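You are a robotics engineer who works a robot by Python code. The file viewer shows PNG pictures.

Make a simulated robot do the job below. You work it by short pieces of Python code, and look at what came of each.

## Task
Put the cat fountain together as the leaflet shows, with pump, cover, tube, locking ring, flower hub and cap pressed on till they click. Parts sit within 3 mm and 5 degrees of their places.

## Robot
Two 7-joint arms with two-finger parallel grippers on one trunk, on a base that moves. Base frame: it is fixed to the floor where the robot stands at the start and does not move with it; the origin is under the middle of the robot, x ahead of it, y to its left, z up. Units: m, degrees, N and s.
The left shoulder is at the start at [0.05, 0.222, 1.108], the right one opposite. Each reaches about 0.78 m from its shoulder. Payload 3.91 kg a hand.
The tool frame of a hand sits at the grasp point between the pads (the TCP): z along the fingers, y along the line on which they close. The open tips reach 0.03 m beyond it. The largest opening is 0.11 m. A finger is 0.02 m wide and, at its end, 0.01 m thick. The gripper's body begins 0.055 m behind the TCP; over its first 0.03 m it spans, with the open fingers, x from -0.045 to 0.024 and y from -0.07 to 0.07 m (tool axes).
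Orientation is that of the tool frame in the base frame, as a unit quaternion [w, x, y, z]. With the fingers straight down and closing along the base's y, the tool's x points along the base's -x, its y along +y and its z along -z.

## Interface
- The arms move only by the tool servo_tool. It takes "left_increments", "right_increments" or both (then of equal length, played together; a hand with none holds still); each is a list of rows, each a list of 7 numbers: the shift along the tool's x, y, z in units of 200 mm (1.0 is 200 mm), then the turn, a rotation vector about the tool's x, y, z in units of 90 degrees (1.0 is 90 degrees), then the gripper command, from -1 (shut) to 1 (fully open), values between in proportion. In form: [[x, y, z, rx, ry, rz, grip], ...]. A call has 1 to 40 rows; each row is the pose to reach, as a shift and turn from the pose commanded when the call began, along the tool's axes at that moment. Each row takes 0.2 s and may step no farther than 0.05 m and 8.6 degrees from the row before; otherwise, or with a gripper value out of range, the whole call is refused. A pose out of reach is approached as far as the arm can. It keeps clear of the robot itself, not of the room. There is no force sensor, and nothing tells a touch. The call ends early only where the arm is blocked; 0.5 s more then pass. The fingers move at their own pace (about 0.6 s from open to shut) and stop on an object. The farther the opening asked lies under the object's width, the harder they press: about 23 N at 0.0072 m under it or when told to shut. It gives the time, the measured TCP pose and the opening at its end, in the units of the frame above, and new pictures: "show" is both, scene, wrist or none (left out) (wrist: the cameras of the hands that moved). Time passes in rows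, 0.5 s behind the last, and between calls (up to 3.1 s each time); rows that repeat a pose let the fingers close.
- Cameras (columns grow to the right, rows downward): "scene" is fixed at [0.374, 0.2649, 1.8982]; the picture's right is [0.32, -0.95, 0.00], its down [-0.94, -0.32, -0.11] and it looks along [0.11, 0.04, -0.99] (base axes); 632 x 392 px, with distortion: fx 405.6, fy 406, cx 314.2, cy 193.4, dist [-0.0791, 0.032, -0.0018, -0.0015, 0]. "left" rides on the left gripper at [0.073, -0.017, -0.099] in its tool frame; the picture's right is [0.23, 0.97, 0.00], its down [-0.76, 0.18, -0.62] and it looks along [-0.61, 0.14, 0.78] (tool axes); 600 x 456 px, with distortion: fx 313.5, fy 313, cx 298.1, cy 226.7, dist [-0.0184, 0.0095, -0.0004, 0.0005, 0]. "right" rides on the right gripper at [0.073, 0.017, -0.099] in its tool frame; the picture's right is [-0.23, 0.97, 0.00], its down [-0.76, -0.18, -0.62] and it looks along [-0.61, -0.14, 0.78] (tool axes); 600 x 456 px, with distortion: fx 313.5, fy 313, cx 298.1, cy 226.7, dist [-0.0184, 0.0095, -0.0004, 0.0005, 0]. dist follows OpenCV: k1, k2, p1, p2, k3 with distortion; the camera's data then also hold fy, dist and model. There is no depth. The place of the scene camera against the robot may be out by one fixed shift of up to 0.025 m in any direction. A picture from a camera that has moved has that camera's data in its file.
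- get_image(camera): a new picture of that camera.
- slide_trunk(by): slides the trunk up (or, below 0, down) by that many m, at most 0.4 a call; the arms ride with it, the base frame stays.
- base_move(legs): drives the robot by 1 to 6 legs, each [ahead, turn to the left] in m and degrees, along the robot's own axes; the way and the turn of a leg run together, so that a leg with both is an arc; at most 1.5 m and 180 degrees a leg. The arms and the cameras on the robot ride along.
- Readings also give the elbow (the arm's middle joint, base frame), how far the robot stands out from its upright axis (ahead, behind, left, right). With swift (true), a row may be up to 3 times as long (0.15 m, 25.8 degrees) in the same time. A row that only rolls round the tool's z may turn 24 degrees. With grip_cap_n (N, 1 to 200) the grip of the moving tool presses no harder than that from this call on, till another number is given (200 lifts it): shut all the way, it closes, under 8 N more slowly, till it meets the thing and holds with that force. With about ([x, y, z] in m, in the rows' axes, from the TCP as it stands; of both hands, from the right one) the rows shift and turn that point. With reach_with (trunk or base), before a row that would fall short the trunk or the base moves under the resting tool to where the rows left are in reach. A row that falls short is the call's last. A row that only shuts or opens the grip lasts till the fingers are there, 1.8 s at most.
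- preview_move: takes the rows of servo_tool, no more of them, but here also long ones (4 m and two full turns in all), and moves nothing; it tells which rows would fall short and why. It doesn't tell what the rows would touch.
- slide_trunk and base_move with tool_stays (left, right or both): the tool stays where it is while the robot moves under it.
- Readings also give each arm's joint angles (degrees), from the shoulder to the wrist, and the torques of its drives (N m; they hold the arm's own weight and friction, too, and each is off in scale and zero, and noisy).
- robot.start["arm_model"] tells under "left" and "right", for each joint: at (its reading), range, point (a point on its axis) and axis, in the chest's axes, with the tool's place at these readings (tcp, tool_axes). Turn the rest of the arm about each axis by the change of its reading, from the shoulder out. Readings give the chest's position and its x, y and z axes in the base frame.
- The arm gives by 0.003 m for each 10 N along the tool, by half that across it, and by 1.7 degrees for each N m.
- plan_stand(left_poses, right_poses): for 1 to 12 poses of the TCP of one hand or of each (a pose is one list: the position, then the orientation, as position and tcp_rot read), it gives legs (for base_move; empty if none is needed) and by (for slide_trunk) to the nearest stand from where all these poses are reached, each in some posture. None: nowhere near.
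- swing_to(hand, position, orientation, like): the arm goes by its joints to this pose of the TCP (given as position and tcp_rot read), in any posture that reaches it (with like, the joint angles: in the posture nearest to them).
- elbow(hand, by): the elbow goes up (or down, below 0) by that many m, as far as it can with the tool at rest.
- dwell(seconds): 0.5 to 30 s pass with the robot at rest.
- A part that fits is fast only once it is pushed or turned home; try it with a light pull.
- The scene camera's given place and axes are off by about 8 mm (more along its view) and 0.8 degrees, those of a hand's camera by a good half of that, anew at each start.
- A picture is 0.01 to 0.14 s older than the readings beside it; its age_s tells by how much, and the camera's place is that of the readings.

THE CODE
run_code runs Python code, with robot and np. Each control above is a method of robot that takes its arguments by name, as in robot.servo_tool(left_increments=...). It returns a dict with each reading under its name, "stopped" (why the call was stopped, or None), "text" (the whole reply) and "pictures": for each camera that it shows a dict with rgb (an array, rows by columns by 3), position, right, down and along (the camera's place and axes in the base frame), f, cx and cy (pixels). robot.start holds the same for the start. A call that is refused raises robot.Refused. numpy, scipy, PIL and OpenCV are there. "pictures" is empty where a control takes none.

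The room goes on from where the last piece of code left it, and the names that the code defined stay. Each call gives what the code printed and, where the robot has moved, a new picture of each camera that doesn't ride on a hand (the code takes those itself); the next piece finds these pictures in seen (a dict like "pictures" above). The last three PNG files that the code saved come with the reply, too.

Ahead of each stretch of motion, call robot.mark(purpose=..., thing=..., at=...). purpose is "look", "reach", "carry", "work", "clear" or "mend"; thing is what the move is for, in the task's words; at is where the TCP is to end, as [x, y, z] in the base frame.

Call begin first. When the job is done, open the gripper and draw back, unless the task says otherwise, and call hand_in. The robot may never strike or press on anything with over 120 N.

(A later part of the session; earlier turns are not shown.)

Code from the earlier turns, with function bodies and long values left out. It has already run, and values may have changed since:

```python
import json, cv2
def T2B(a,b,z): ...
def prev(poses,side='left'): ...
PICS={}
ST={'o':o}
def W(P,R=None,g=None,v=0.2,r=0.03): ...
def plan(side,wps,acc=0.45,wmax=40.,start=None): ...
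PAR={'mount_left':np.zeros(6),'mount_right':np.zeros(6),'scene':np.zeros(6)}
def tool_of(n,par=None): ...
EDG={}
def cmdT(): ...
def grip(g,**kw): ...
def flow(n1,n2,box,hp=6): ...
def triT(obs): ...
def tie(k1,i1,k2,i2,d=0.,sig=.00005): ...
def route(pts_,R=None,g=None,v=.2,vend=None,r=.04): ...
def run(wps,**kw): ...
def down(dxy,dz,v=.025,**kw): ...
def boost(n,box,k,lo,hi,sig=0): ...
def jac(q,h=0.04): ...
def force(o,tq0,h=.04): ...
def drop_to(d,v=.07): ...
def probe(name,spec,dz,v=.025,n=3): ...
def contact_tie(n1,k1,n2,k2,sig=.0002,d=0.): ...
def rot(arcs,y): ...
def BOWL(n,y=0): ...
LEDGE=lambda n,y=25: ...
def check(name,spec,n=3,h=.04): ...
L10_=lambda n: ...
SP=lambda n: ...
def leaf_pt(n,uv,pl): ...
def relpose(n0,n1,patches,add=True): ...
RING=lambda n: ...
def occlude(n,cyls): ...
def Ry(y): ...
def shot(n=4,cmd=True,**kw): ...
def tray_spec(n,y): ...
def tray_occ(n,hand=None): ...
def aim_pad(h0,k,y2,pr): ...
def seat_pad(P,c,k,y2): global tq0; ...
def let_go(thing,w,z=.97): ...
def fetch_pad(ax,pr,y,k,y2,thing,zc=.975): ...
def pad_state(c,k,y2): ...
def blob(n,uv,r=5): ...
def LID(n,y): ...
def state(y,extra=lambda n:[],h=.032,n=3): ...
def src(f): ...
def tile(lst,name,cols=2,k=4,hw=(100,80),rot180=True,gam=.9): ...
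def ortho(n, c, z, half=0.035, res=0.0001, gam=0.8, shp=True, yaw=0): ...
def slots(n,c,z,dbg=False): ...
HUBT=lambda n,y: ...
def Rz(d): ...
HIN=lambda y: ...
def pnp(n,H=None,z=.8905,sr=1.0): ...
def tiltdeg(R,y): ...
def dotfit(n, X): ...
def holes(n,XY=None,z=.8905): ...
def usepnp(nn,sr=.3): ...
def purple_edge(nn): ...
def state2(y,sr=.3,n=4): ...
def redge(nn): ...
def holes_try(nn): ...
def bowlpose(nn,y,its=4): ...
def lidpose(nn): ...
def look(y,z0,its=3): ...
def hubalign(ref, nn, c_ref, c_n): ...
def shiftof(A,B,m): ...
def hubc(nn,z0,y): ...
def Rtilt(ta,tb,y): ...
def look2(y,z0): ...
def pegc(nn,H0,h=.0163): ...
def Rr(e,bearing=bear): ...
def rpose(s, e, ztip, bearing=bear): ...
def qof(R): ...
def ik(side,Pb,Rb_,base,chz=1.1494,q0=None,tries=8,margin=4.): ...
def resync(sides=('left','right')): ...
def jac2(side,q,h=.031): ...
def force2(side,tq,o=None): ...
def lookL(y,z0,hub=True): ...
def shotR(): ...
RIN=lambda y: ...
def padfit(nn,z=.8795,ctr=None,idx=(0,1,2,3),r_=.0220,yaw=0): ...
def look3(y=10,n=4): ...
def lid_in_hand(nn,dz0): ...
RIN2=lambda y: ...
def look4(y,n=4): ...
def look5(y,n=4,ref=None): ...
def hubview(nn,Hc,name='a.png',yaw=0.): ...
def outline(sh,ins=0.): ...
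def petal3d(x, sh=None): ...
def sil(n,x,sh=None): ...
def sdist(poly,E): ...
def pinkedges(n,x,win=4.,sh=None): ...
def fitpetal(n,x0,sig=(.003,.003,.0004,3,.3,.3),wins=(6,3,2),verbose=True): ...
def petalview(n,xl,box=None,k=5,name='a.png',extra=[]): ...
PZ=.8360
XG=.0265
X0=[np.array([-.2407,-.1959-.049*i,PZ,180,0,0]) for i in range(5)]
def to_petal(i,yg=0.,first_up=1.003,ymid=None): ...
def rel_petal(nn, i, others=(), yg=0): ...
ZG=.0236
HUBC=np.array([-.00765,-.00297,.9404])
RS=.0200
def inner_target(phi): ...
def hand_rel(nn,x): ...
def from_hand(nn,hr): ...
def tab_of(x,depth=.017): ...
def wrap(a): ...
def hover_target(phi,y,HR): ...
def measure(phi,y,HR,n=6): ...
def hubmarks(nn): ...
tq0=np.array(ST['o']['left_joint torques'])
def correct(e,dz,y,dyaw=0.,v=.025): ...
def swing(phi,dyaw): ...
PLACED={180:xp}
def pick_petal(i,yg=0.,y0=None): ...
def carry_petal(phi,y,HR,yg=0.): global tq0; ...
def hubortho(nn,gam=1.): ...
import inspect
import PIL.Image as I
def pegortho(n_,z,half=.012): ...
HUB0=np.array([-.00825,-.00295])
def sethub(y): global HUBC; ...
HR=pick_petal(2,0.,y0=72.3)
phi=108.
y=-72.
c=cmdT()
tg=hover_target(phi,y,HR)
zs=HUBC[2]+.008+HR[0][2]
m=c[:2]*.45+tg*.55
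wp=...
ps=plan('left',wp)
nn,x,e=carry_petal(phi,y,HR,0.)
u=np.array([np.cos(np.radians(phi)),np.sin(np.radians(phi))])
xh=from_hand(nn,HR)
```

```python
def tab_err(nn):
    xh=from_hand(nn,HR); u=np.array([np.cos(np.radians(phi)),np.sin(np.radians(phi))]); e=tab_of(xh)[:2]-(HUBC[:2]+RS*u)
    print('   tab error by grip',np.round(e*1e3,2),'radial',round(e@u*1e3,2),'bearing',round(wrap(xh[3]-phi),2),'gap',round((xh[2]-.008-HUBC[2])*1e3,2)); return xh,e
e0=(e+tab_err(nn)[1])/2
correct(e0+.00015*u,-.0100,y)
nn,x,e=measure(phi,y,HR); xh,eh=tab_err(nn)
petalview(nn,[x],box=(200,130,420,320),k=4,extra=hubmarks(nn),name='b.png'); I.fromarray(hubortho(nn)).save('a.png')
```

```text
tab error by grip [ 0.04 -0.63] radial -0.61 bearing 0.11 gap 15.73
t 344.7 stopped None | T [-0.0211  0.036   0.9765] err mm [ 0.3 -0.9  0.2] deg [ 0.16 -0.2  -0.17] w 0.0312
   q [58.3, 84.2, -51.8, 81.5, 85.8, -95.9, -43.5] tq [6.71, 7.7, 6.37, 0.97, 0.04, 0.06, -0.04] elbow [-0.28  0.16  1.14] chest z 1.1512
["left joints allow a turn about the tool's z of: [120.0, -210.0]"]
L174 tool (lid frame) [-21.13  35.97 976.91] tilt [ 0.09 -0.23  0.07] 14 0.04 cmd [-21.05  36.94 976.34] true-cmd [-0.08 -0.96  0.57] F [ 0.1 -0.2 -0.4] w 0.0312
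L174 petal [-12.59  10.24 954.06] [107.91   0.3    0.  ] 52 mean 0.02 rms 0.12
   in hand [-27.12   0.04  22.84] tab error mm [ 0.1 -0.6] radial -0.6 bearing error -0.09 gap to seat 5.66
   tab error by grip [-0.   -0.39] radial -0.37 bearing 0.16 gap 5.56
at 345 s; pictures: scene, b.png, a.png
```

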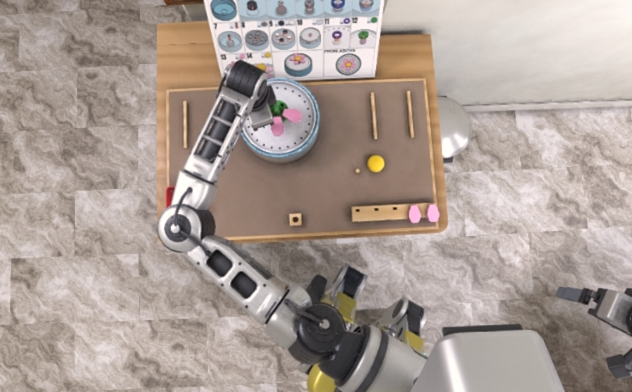

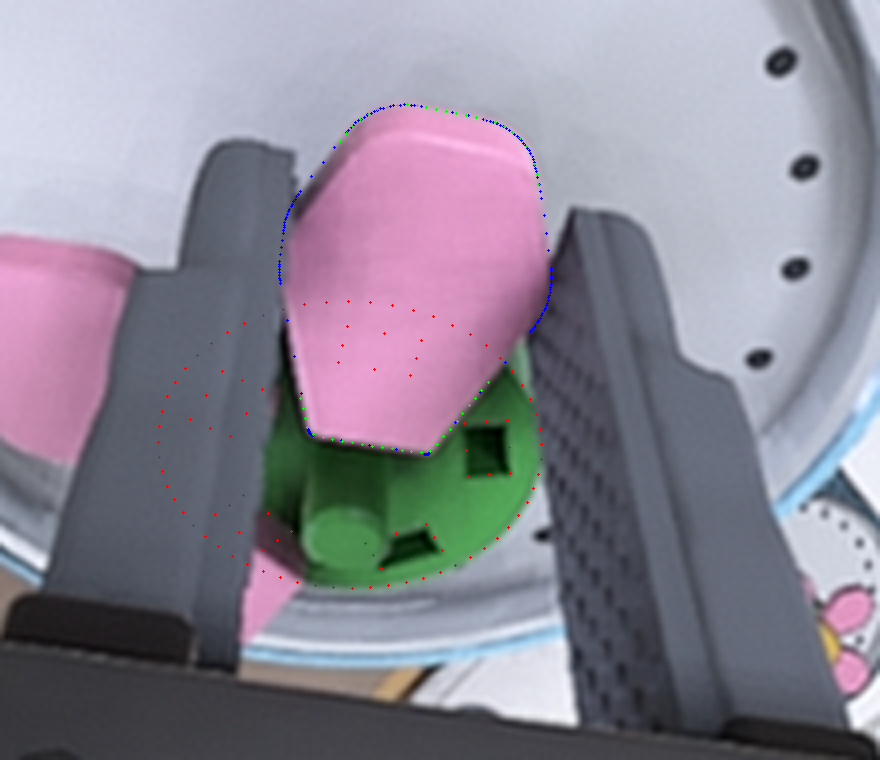

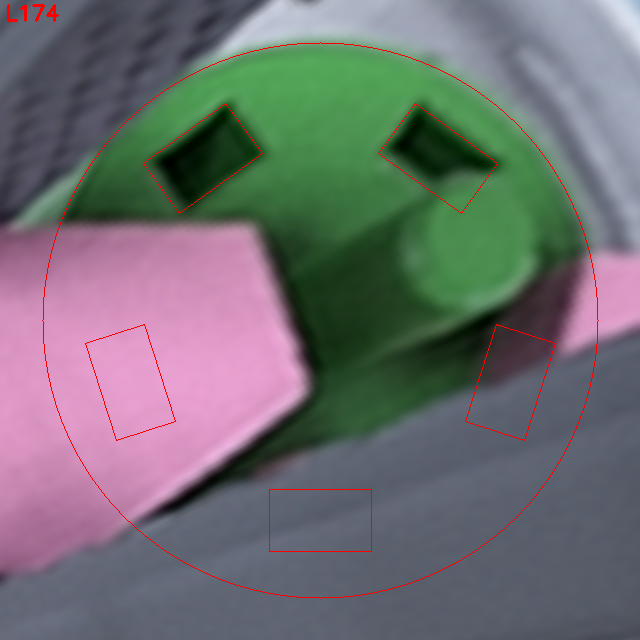

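```python
correct((e+eh)/2+.00015*u,-.0054,y,v=.02)
nn,P=look5(y,n=6); xh,eh=tab_err(nn)
print(flow('L174',nn,(270,150,340,250)))
petalview(nn,[xh],box=(200,130,420,320),k=4,extra=hubmarks(nn),name='b.png')
```

```text
t 345.4 stopped None | T [-0.0207  0.0367  0.972 ] err mm [ 0.5 -0.4  1.1] deg [ 0.16 -0.2  -0.17] w 0.0312
   q [57.6, 84.3, -52.1, 81.4, 86.0, -94.9, -43.6] tq [6.6, 7.62, 6.37, 0.82, 0.03, 0.04, -0.11] elbow [-0.28  0.15  1.14] chest z 1.1512
["left joints allow a turn about the tool's z of: [120.0, -210.0]"]
L175 tool (lid frame) [-21.12  36.62 971.79] tilt [ 0.13 -0.26  0.08] 14 0.05 cmd [-21.05  37.29 970.94] true-cmd [-0.07 -0.67  0.85] F [ 0.1 -0.3 -0.3] w 0.0312
   tab error by grip [0.03 0.28] radial 0.26 bearing 0.17 gap 0.43
[-0.16  0.3   0.8 ]
at 345 s; pictures: scene, b.png
```

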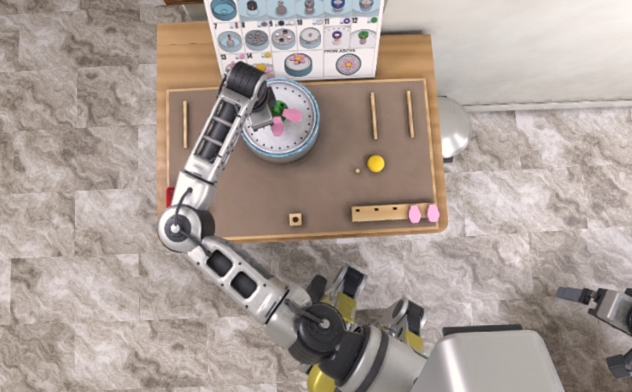

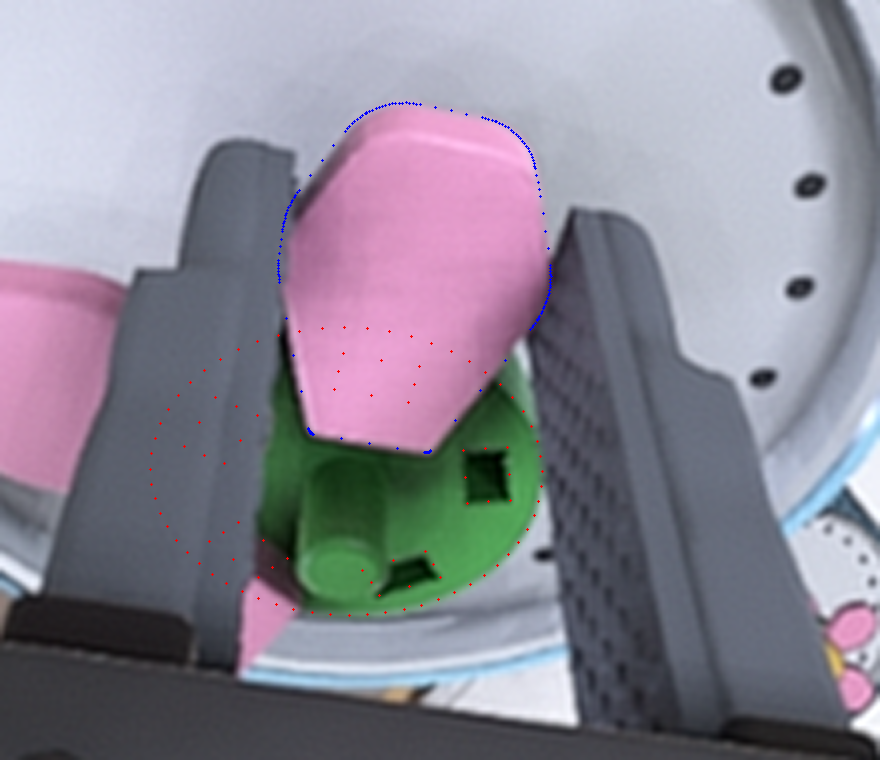

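```python
let_go('petal',.040,1.003)
nn,P=look5(y,n=6); x=fitpetal(nn,xh,sig=(.002,.002,.0005,3,4,2)); PLACED[108]=x
print('inner end vs target',np.round((x[:2]-inner_target(phi))*1e3,2))
petalview(nn,[x],box=(200,130,420,320),k=4,extra=hubmarks(nn),name='b.png')
I.fromarray(cv2.resize(PICS[nn]['rgb'],None,fx=1.6,fy=1.6,interpolation=cv2.INTER_CUBIC)).save('a.png')
print([k for k in PICS if not k.startswith('L')])
```

```text
t 346.0 stopped None | T [-0.0207  0.0368  0.9719] err mm [ 0.5 -0.3  1. ] deg [ 0.16 -0.2  -0.17] w 0.0399
   q [57.6, 84.3, -52.2, 81.4, 86.0, -94.9, -43.6] tq [6.99, 7.42, 6.35, 0.9, -0.01, -0.02, -0.04] elbow [-0.28  0.15  1.14] chest z 1.1512
["left joints allow a turn about the tool's z of: [120.0, -210.0]"]
L176 tool (lid frame) [-21.22  36.84 971.7 ] tilt [ 0.04 -0.32  0.08] 15 0.09 cmd [-21.05  37.29 970.94] true-cmd [-0.16 -0.45  0.77] F [ 0.3 -0.5 -0.7] w 0.0399
L176 petal [-12.97  11.   949.34] [106.93   6.11  -2.29] 86 mean -0.18 rms 0.83
inner end vs target [-0.32  0.24]
['R0', 'S0', 'R1', 'R2', 'R3', 'R4', 'R5', 'R6']
at 346 s; pictures: scene, b.png, a.png
```

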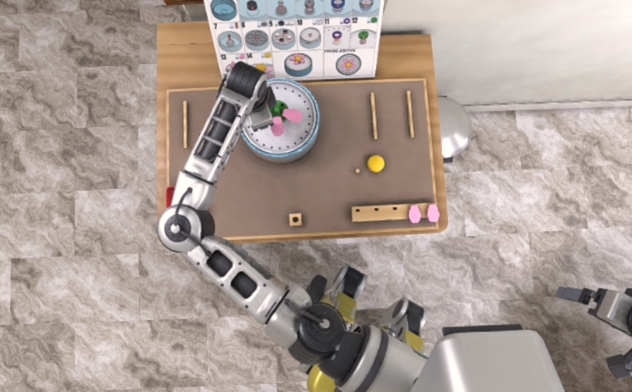

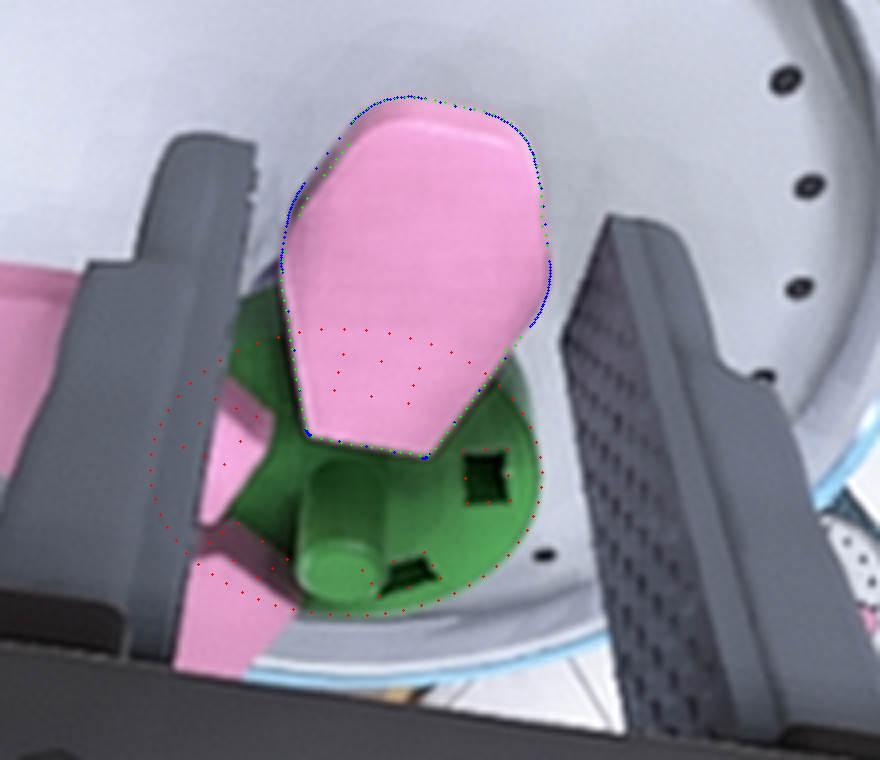

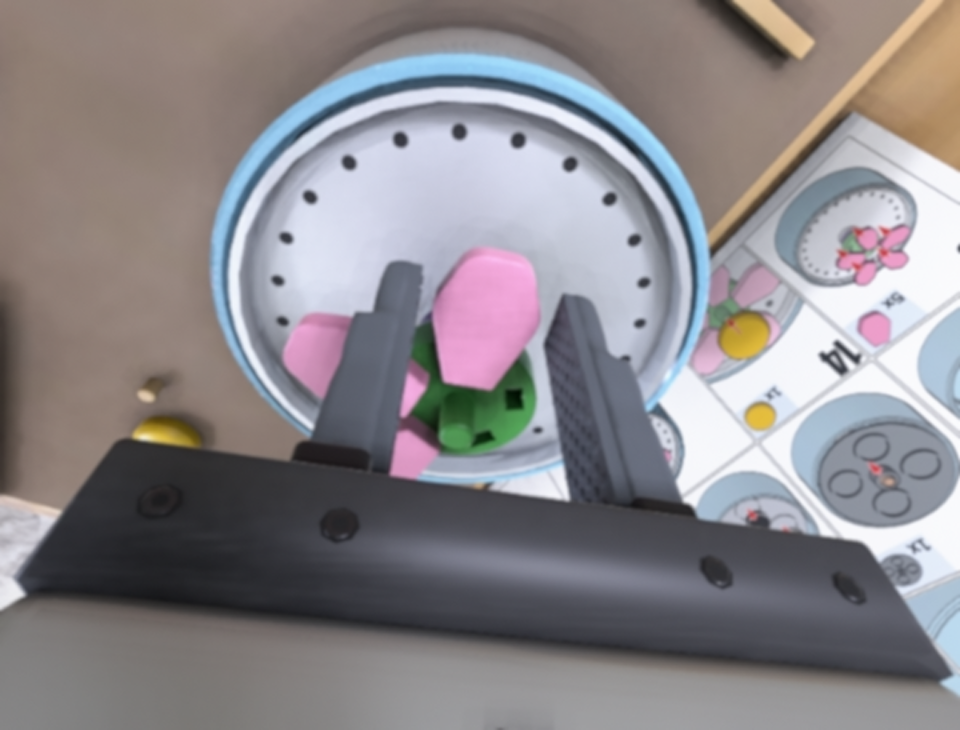

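```python
HR=pick_petal(3,0.,y0=-72.); print(HR)
phi=36.; y=-144.; sethub(y)
c=cmdT(); tg=hover_target(phi,y,HR); zs=HUBC[2]+.008+HR[0][2]; m=c[:2]*.45+tg*.55
wp=[W(T2B(c[0],c[1],c[2]+.045),None,v=.07,r=.022),W(T2B(*m,1.002),Ry(y*.6),v=.2,r=.05),W(T2B(*tg,1.002),Ry(y),v=.18,r=.008),W(T2B(*tg,zs+.0150),Ry(y),v=.06)]
ps=plan('left',wp); print(len(ps)); print(prev(ps))
```

```text
t 349.9 stopped None | T [-0.2651 -0.3425  0.8779] err mm [ 1.8  1.2 -2.1] deg [ 0.23  0.04 -0.08] w 0.0383
   q [61.6, 34.4, -73.7, 112.8, 68.3, -98.4, 105.9] tq [10.75, 1.09, 6.15, 2.58, 0.1, -0.06, -0.11] elbow [-0.21 -0.06  1.04] chest z 1.1517
["left joints allow a turn about the tool's z of: [280.0, -70.0]"]
L177 petal [-239.42 -342.93  835.99] [180.05  -0.     0.  ] 84 mean -0.01 rms 0.22
L177 petal [-239.09 -391.73  835.75] [180.23   0.    -0.  ] 55 mean -0.0 rms 0.14
L177 petal [-239.38 -342.93  835.91] [180.02  -0.    -0.  ] 84 mean 0.01 rms 0.2
hover [ 26.06  -0.97 -42.5 ] 180.02
t 350.7 stopped None | T [-0.2679 -0.3434  0.8605] err mm [-0.3  0.1 -0.6] deg [ 0.23  0.04 -0.08] w 0.0383
   q [59.8, 34.1, -75.0, 111.5, 66.0, -96.4, 105.2] tq [10.35, 0.51, 5.63, 2.82, -0.08, 0.09, -0.06] elbow [-0.21 -0.06  1.03] chest z 1.1517
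["left joints allow a turn about the tool's z of: [280.0, -80.0]"]
t 351.3 stopped None | T [-0.268  -0.3436  0.8605] err mm [-0.4 -0.1 -0.6] deg [ 0.23  0.04 -0.08] w 0.0311
   q [59.8, 34.1, -75.0, 111.6, 66.0, -96.4, 105.2] tq [10.4, 0.85, 5.77, 2.61, 0.03, 0.0, -0.07] elbow [-0.21 -0.06  1.03] chest z 1.1517
["left joints allow a turn about the tool's z of: [280.0, -80.0]"]
L178 petal [-239.87 -342.82  836.38] [179.99   0.     0.  ] 53 mean -0.0 rms 0.15
L178 petal [-239.91 -391.64  836.09] [180.19   0.     0.  ] 61 mean -0.0 rms 0.21
L178 petal [-239.75 -342.76  836.18] [180.04   0.01   0.  ] 52 mean 0.05 rms 0.15
gripped [ 27.63   0.11 -24.14] 180.04 0.0311
(array([-0.0277,  0.0001,  0.0241]), array([[ 1.    , -0.0032,  0.0028],
       [-0.0032, -1.    ,  0.0022],
       [ 0.0028, -0.0023, -1.    ]]))
23
every row is in reach
at 351 s; pictures: scene, a.png
```

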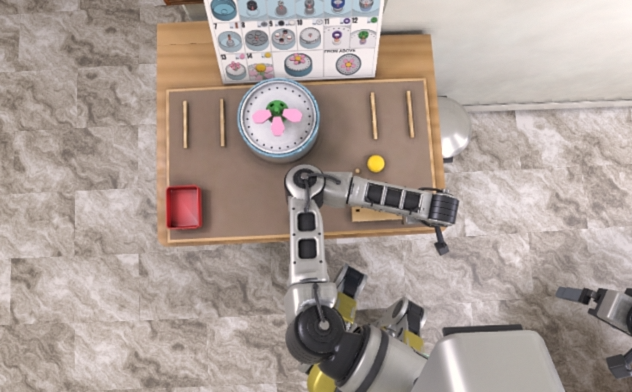

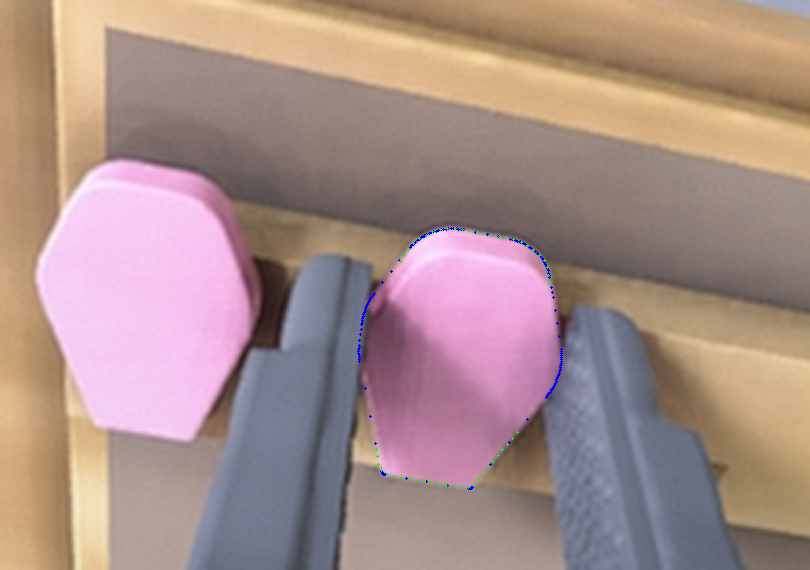

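```python
def carry_petal(phi,y,HR,yg=0.,zt=1.014,gap=.015):
    c=cmdT(); tg=hover_target(phi,y,HR); zs=HUBC[2]+.008+HR[0][2]
    robot.mark(purpose='carry',thing='petal',at=list(map(float,T2B(*tg,zs))))
    m=c[:2]*.45+tg*.55
    run([W(T2B(c[0],c[1],c[2]+.045),None,v=.07,r=.022),W(T2B(*m,zt),Ry(yg+(y-yg)*.6),v=.2,r=.05),W(T2B(*tg,zt),Ry(y),v=.18,r=.012),W(T2B(*tg,zs+gap),Ry(y),v=.06)])
    global tq0; tq0=np.array(ST['o']['left_joint torques'])
    nn,x,e=measure(phi,y,HR); petalview(nn,[x],box=(200,130,420,320),k=4,extra=hubmarks(nn),name='b.png'); return nn,x,e
nn,x,e=carry_petal(phi,y,HR,0.)
I.fromarray(hubortho(nn)).save('a.png'); xh,eh=tab_err(nn)
```

```text
t 356.5 stopped None | T [0.0251 0.0214 0.9878] err mm [-0.4 -0.6  0.3] deg [ 0.37 -0.19  0.09] w 0.0311
   q [73.9, 73.7, -62.0, 66.2, 80.5, -99.4, -120.8] tq [8.54, 3.45, 5.77, 1.21, -0.03, 0.08, -0.06] elbow [-0.24  0.12  1.13] chest z 1.1513
["left joints allow a turn about the tool's z of: [50.0, -290.0]"]
L179 tool (lid frame) [ 24.29  21.87 988.07] tilt [ 0.12 -0.38  0.25] 16 0.17 cmd [ 25.77  21.85 987.46] true-cmd [-1.48  0.02  0.62] F [0. 0. 0.] w 0.0311
L179 petal [  2.17   5.36 964.21] [36.48 -0.08 -0.06] 51 mean 0.07 rms 0.17
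   in hand [-27.76   0.18  23.68] tab error mm [-1.25 -0.08] radial -1.06 bearing error 0.48 gap to seat 15.81
   tab error by grip [-1.21  0.04] radial -0.96 bearing 0.43 gap 15.43
at 357 s; pictures: scene, b.png, a.png
```

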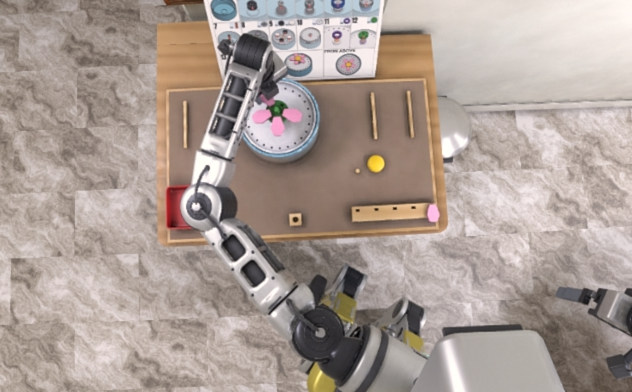

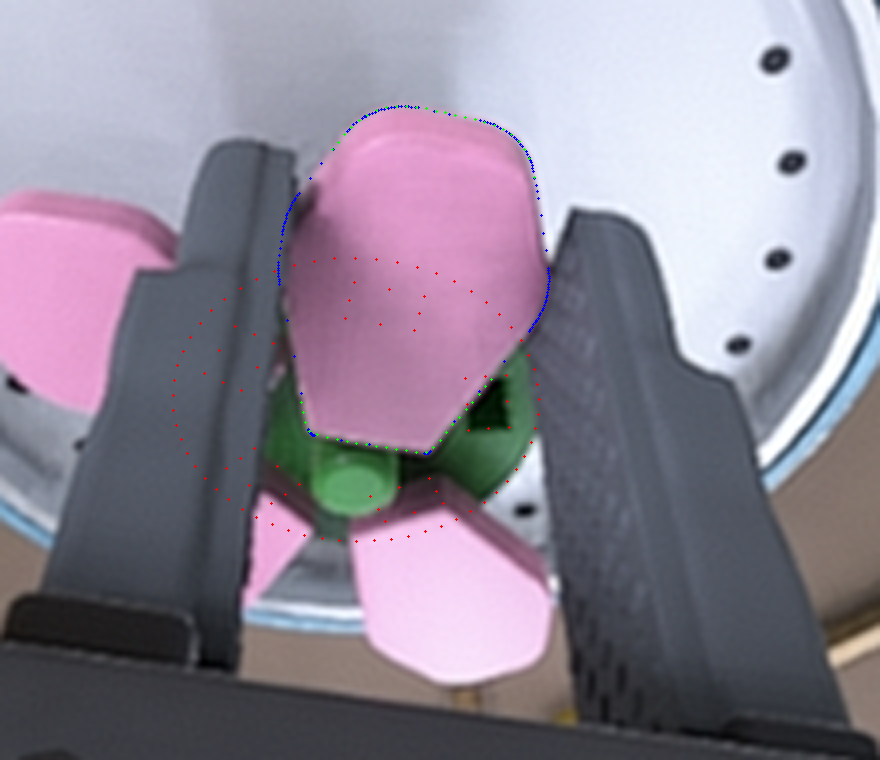

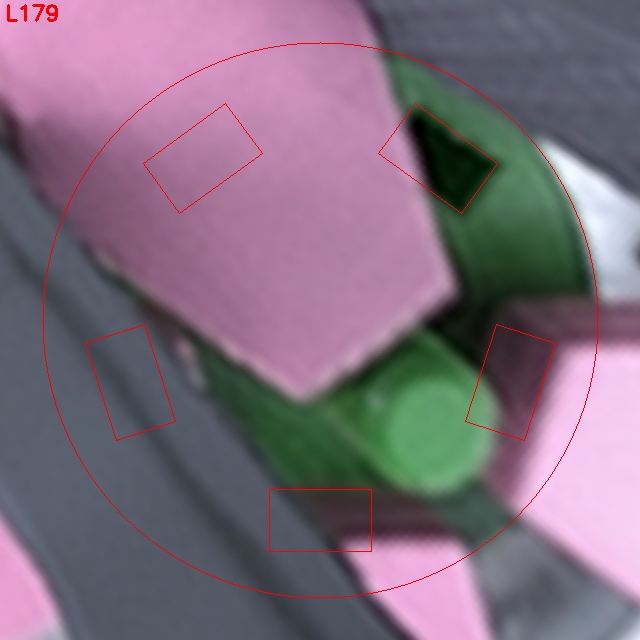

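```python
u=np.array([np.cos(np.radians(phi)),np.sin(np.radians(phi))])
correct((e+eh)/2+.00015*u+swing(phi,-.4),-.0099,y,dyaw=-.4); y=-144.4
nn,x,e=measure(phi,y,HR); xh,eh=tab_err(nn)
petalview(nn,[x],box=(200,130,420,320),k=4,extra=hubmarks(nn),name='b.png'); I.fromarray(hubortho(nn)).save('a.png')
```

```text
t 357.5 stopped None | T [0.0272 0.0217 0.9789] err mm [0.2 0.1 1.3] deg [ 0.21 -0.15 -0.03] w 0.0311
   q [72.8, 73.5, -62.2, 65.8, 80.7, -98.0, -121.4] tq [8.36, 4.11, 5.89, 1.61, 0.01, 0.12, -0.02] elbow [-0.24  0.11  1.13] chest z 1.1513
["left joints allow a turn about the tool's z of: [50.0, -290.0]"]
L180 tool (lid frame) [ 25.91  21.59 978.68] tilt [ 0.09 -0.3   0.15] 14 0.05 cmd [ 26.97  21.66 977.56] true-cmd [-1.06 -0.07  1.12] F [-0.   0.2 -0.3] w 0.0311
L180 petal [  3.47   5.23 954.68] [35.86  0.12  0.01] 52 mean 0.04 rms 0.13
   in hand [-27.89   0.12  23.86] tab error mm [ 0.02 -0.27] radial -0.14 bearing error -0.14 gap to seat 6.28
   tab error by grip [ 0.23 -0.1 ] radial 0.12 bearing -0.07 gap 6.08
at 357 s; pictures: scene, b.png, a.png
```

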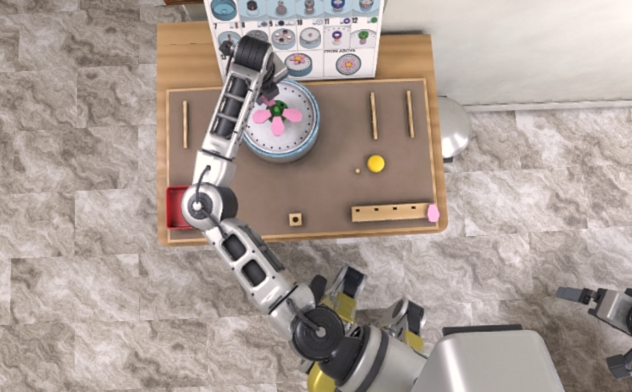

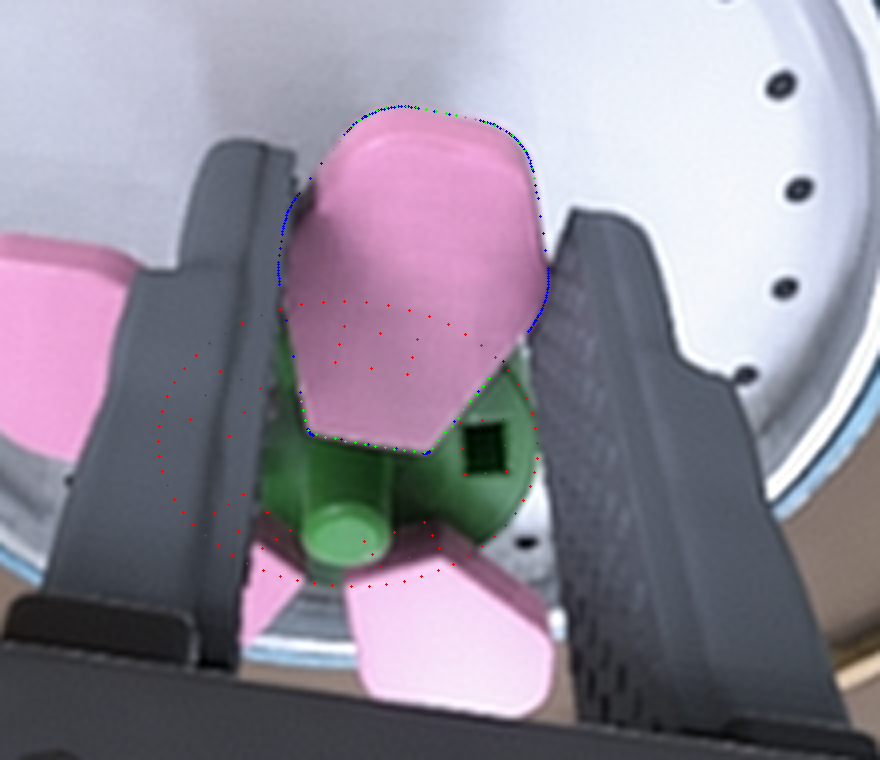

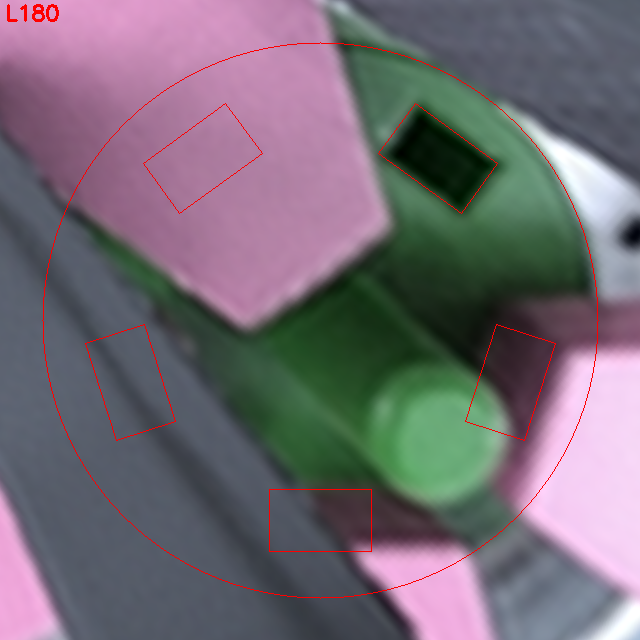

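```python
correct(np.array([.0002,.0001]),-.0059,y,v=.02)
nn,P=look5(y,n=6); xh,eh=tab_err(nn)
print(flow('L180',nn,(270,150,340,250)))
petalview(nn,[xh],box=(200,130,420,320),k=4,extra=hubmarks(nn),name='b.png')
```

```text
t 358.1 stopped None | T [0.0268 0.021  0.9718] err mm [ 0.2 -0.5  0.1] deg [ 0.21 -0.15 -0.03] w 0.0311
   q [71.9, 73.5, -62.3, 65.9, 80.9, -97.1, -121.3] tq [9.0, 4.81, 5.73, 1.24, 0.08, -0.02, -0.08] elbow [-0.25  0.12  1.13] chest z 1.1513
["left joints allow a turn about the tool's z of: [50.0, -290.0]"]
L181 tool (lid frame) [ 25.86  21.37 972.73] tilt [ 0.12 -0.27  0.14] 14 0.05 cmd [ 26.77  21.56 971.66] true-cmd [-0.91 -0.19  1.07] F [ 0.7 -0.  -1.3] w 0.0311
   tab error by grip [ 0.16 -0.29] radial -0.04 bearing -0.08 gap 0.13
[0.48 5.81 0.67]
at 358 s; pictures: scene, b.png
```

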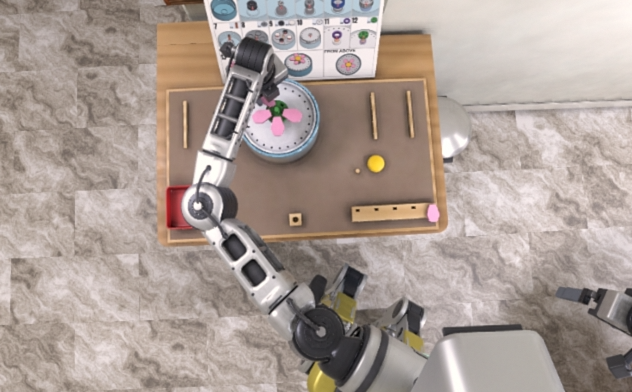

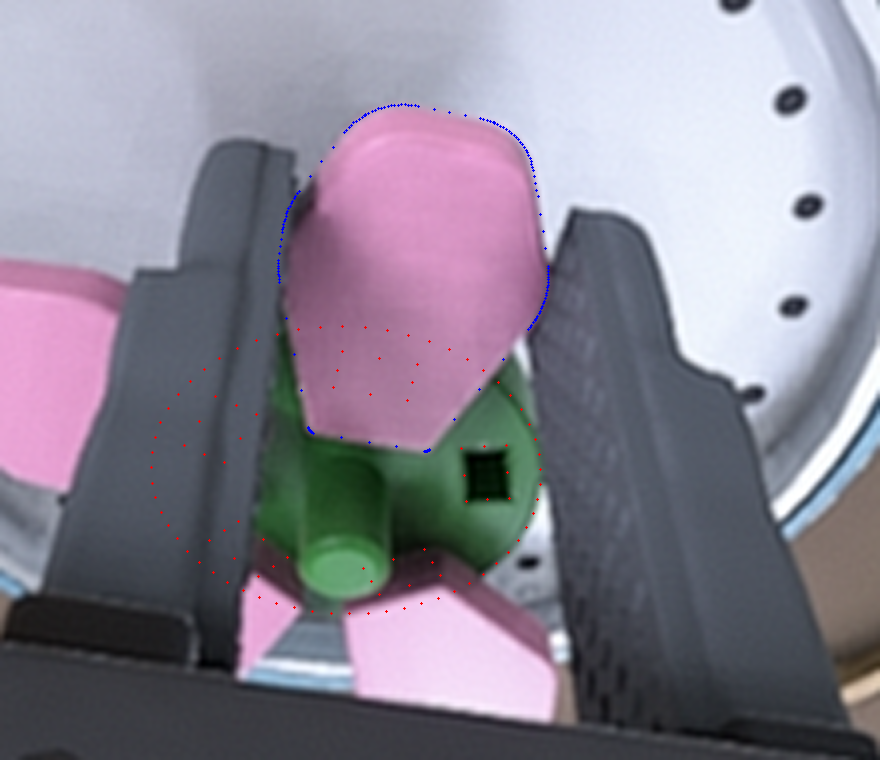

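```python
let_go('petal',.040,1.003)
nn,P=look5(y,n=6); x=fitpetal(nn,xh,sig=(.002,.002,.0005,3,4,2)); PLACED[36]=x
print('inner end vs target',np.round((x[:2]-inner_target(phi))*1e3,2))
petalview(nn,[x],box=(200,130,420,320),k=4,extra=hubmarks(nn),name='b.png')
print(XG,ZG,X0[4])
```

```text
t 358.7 stopped None | T [0.0268 0.0211 0.9717] err mm [ 0.2 -0.4  0. ] deg [ 0.21 -0.15 -0.03] w 0.04
   q [71.9, 73.6, -62.4, 65.9, 80.9, -97.1, -121.3] tq [8.77, 4.56, 5.91, 1.33, -0.03, 0.02, -0.06] elbow [-0.25  0.12  1.13] chest z 1.1513
["left joints allow a turn about the tool's z of: [50.0, -290.0]"]
L182 tool (lid frame) [ 25.78  21.38 972.73] tilt [ 0.14 -0.28  0.13] 14 0.04 cmd [ 26.77  21.56 971.66] true-cmd [-1.   -0.18  1.07] F [ 0.3 -0.3 -1.1] w 0.04
L182 petal [  4.09   5.54 949.52] [35.63  5.07 -0.05] 82 mean -0.02 rms 0.39
inner end vs target [0.66 0.06]
0.0265 0.0236 [ -0.2407  -0.3919   0.836  180.       0.       0.    ]
at 359 s; pictures: scene, b.png
```

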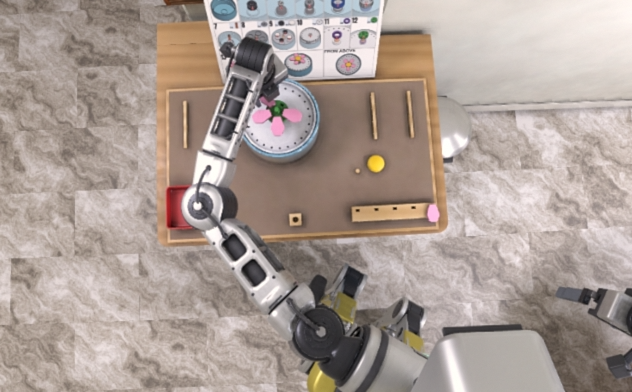

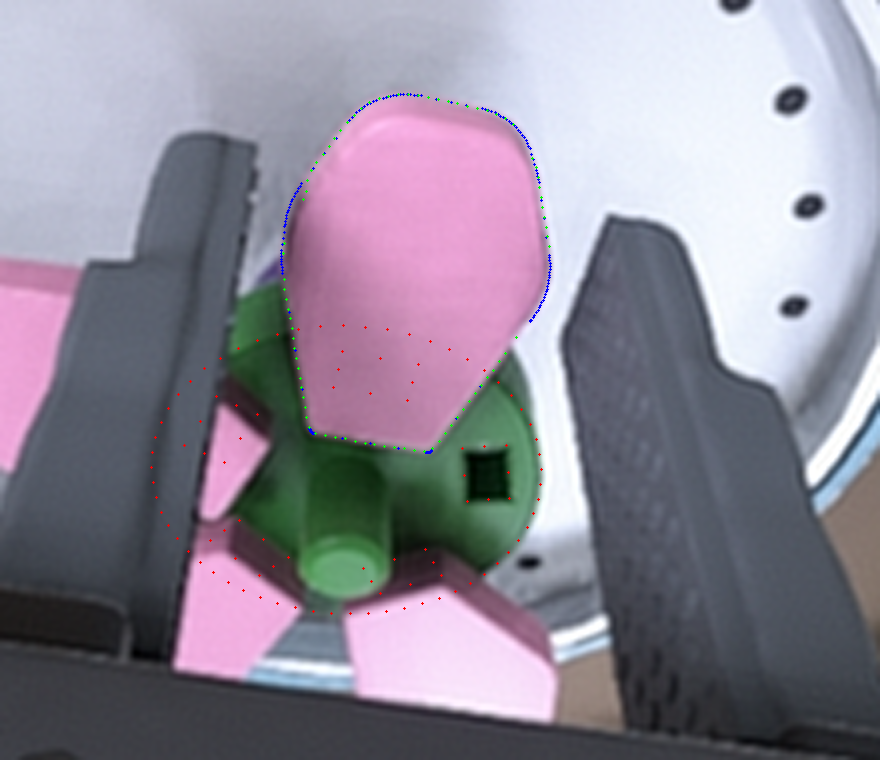

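```python
X0[4][:2]=[-.2402,-.3922]
run(to_petal(4,-180.,ymid=-144.4))
nn=shot(4,cmd=False); rp,bea=rel_petal(nn,4,()); print('hover',np.round(rp*1e3,2),round(bea,2))
x=np.r_[tool_of(nn)[0]+rp,bea,0,0]; petalview(nn,[x],k=4)
```

```text
t 362.9 stopped None | T [-0.2661 -0.3924  0.8782] err mm [ 0.6 -0.  -1.8] deg [ 0.47 -0.03  0.03] w 0.0392
   q [67.2, 25.7, -78.6, 102.7, 70.1, -95.7, -73.4] tq [11.58, 0.4, 6.22, 2.6, 0.01, 0.09, -0.1] elbow [-0.2  -0.11  1.05] chest z 1.1518
["left joints allow a turn about the tool's z of: [100.0, -250.0]"]
L183 petal [-240.5  -392.33  834.28] [179.9   0.   -0. ] 81 mean -0.17 rms 0.68
L183 petal [-240.19 -392.23  834.79] [179.86   0.01  -0.  ] 80 mean -0.21 rms 0.65
hover [ 25.83  -0.17 -43.81] 179.86
at 363 s; pictures: scene, a.png
```

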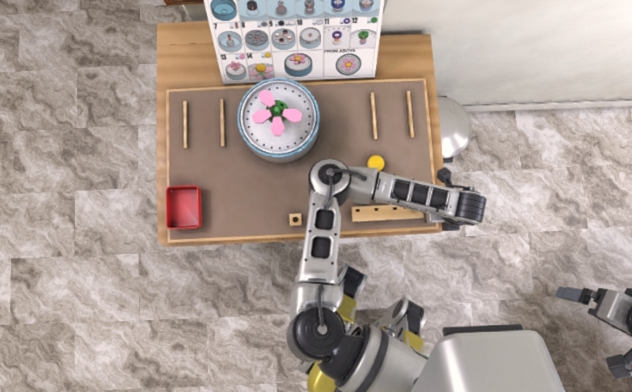

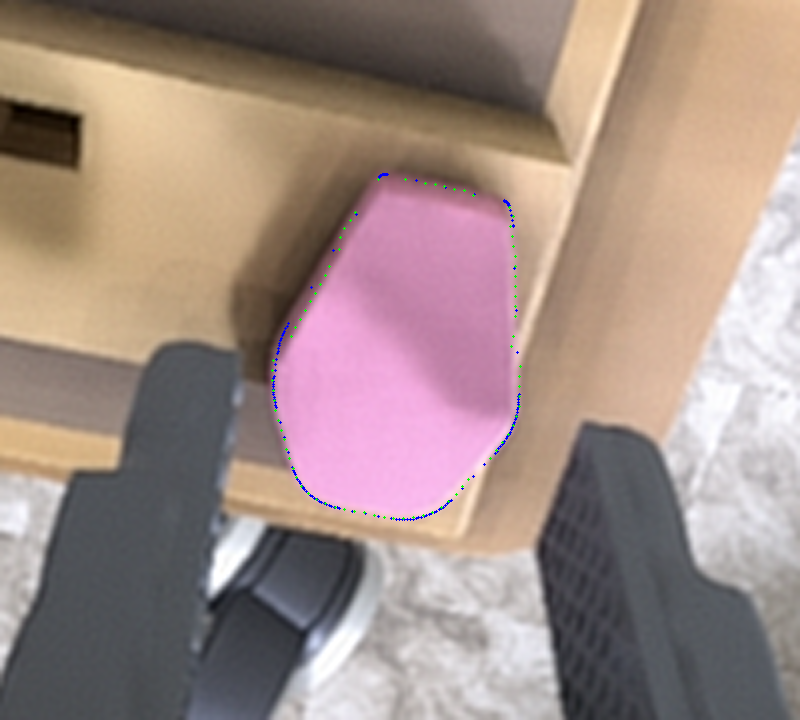

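```python
drop_to(np.r_[0.0,0.0,-.0190],v=.06)
grip(-1)
nn=shot(6,cmd=False); P=tool_of(nn)[0]
x=fitpetal(nn,np.r_[X0[4][:2],PZ,180,0,0],sig=(.004,.004,.0003,3,.05,.05)); print('gripped',np.round((x[:3]-P)*1e3,2),ST['o']['left_width'])
petalview(nn,[x],k=5)
```

```text
t 363.8 stopped None | T [-0.2665 -0.3919  0.8606] err mm [ 0.1  0.4 -0.4] deg [ 0.47 -0.03  0.03] w 0.0392
   q [65.5, 25.6, -79.8, 101.6, 68.2, -93.7, -74.1] tq [11.56, -0.18, 6.07, 2.47, -0.08, 0.06, -0.08] elbow [-0.21 -0.11  1.04] chest z 1.1518
["left joints allow a turn about the tool's z of: [100.0, -260.0]"]
t 364.4 stopped None | T [-0.2665 -0.3919  0.8607] err mm [ 0.1  0.4 -0.3] deg [ 0.47 -0.03  0.03] w 0.0308
   q [65.5, 25.6, -79.8, 101.6, 68.2, -93.8, -74.1] tq [11.39, 0.4, 5.9, 2.31, -0.05, -0.01, -0.03] elbow [-0.21 -0.11  1.04] chest z 1.1518
["left joints allow a turn about the tool's z of: [100.0, -260.0]"]
L184 petal [-239.83 -391.61  835.61] [179.86   0.01  -0.  ] 48 mean -0.09 rms 0.46
gripped [ 26.22  -0.14 -24.85] 0.0308
at 364 s; pictures: scene, a.png
```

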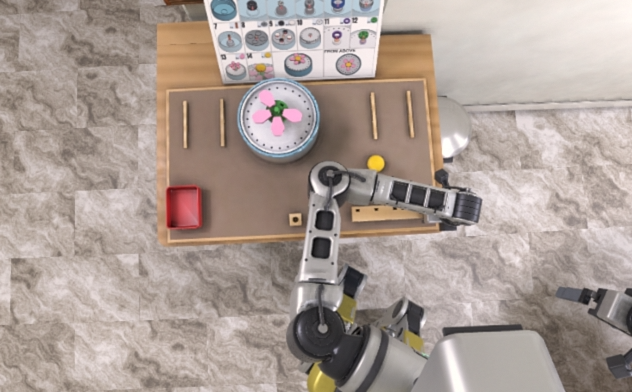

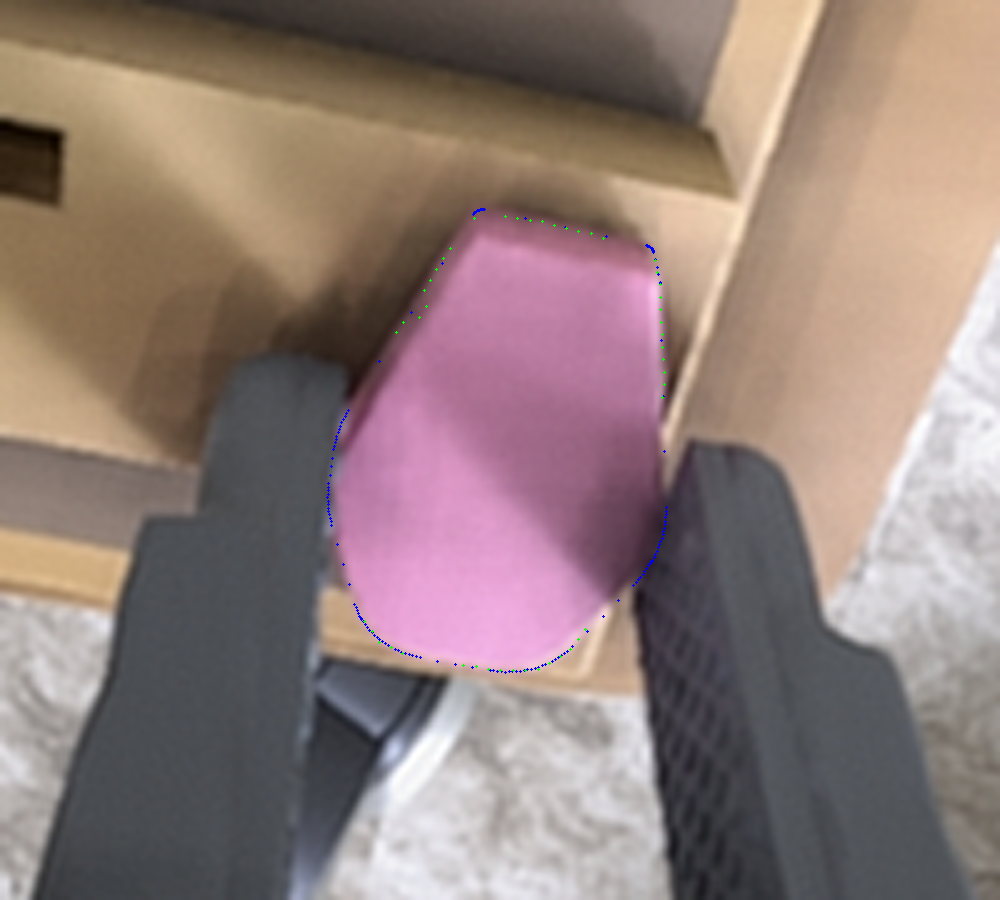

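```python
HR=hand_rel(nn,x); print(HR)
phi=324.; y=-36.
HUBC=np.r_[HUB0+Rz(y)@np.array([.0003,.00005]),.9404]
nn,x,e=carry_petal(phi,y,HR,-180.,zt=1.010)
I.fromarray(hubortho(nn)).save('a.png'); xh,eh=tab_err(nn)
petalview(nn,[x],box=(190,80,410,270),k=4,extra=hubmarks(nn),name='b.png')
```

```text
(array([0.0262, 0.0003, 0.0249]), array([[-1.    , -0.0026,  0.0027],
       [-0.0027,  1.    , -0.005 ],
       [-0.0027, -0.005 , -1.    ]]))
t 369.6 stopped None | T [ 0.0256 -0.0284  0.9884] err mm [ 0.7 -0.7  0.1] deg [ 0.1  -0.13  0.12] w 0.0308
   q [71.3, 68.3, -56.9, 68.6, 77.5, -101.7, -6.4] tq [9.79, 3.76, 5.84, 1.58, -0.06, -0.08, -0.07] elbow [-0.23  0.1   1.12] chest z 1.1543
["left joints allow a turn about the tool's z of: [160.0, -180.0]"]
L185 tool (lid frame) [ 25.13 -27.84 989.32] tilt [ 0.1  -0.36  0.19] 6 0.07 cmd [ 25.16 -27.49 988.32] true-cmd [-0.03 -0.35  1.  ] F [0. 0. 0.] w 0.0308
L185 petal [  3.48 -12.08 964.2 ] [-35.79  -1.11   0.66] 61 mean 0.19 rms 0.95
   in hand [26.88 -0.01 25.01] tab error mm [-0.29 -0.2 ] radial -0.12 bearing error 0.21 gap to seat 15.8
   tab error by grip [ 0.27 -0.3 ] radial 0.39 bearing 0.04 gap 15.9
at 370 s; pictures: scene, a.png, b.png
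```

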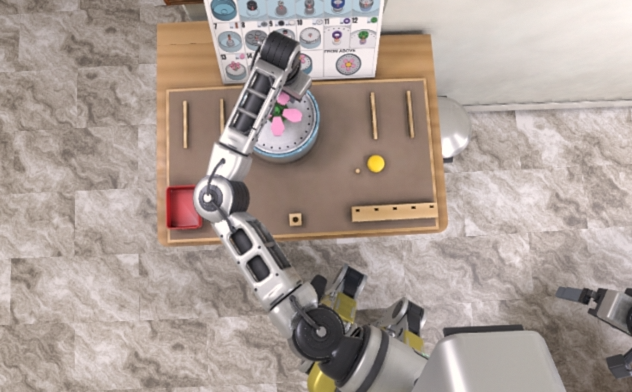

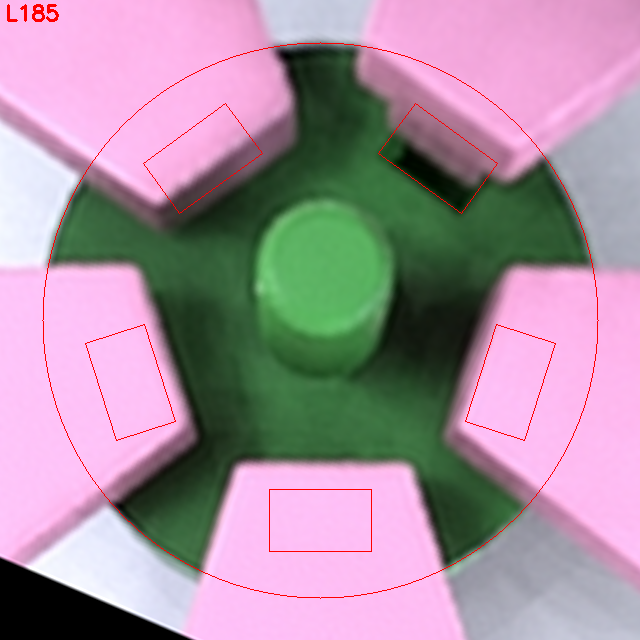

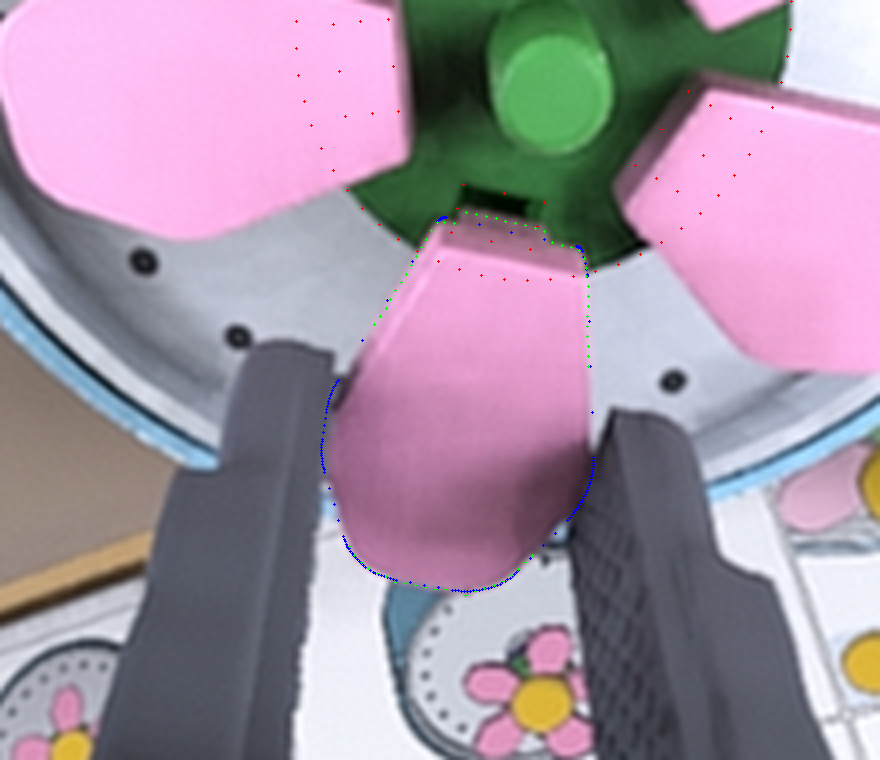

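```python
u=np.array([np.cos(np.radians(phi)),np.sin(np.radians(phi))])
correct(eh+.0001*u,-.0099,y)
nn,P=look5(y,n=6); xh,eh=tab_err(nn)
EDG.pop(('p','petal',0,nn),None)
petalview(nn,[xh],box=(270,80,390,180),k=8,extra=hubmarks(nn),name='b.png'); I.fromarray(hubortho(nn,gam=.7)).save('a.png')
```

```text
t 370.7 stopped None | T [ 0.0245 -0.0284  0.9785] err mm [ 0.2 -1.3  0.1] deg [ 0.08 -0.24  0.01] w 0.0308
   q [69.7, 68.6, -57.0, 68.9, 77.9, -100.1, -6.4] tq [8.9, 5.14, 5.62, 1.68, 0.05, -0.19, -0.06] elbow [-0.23  0.09  1.12] chest z 1.1542
["left joints allow a turn about the tool's z of: [160.0, -180.0]"]
L186 tool (lid frame) [ 25.01 -27.47 978.93] tilt [ 0.09 -0.26  0.11] 5 0.06 cmd [ 24.81 -27.13 978.42] true-cmd [ 0.2  -0.34  0.51] F [ 0.7 -0.1  0.8] w 0.0308
   tab error by grip [0.1  0.08] radial 0.03 bearing -0.05 gap 5.54
at 371 s; pictures: scene, b.png, a.png
```

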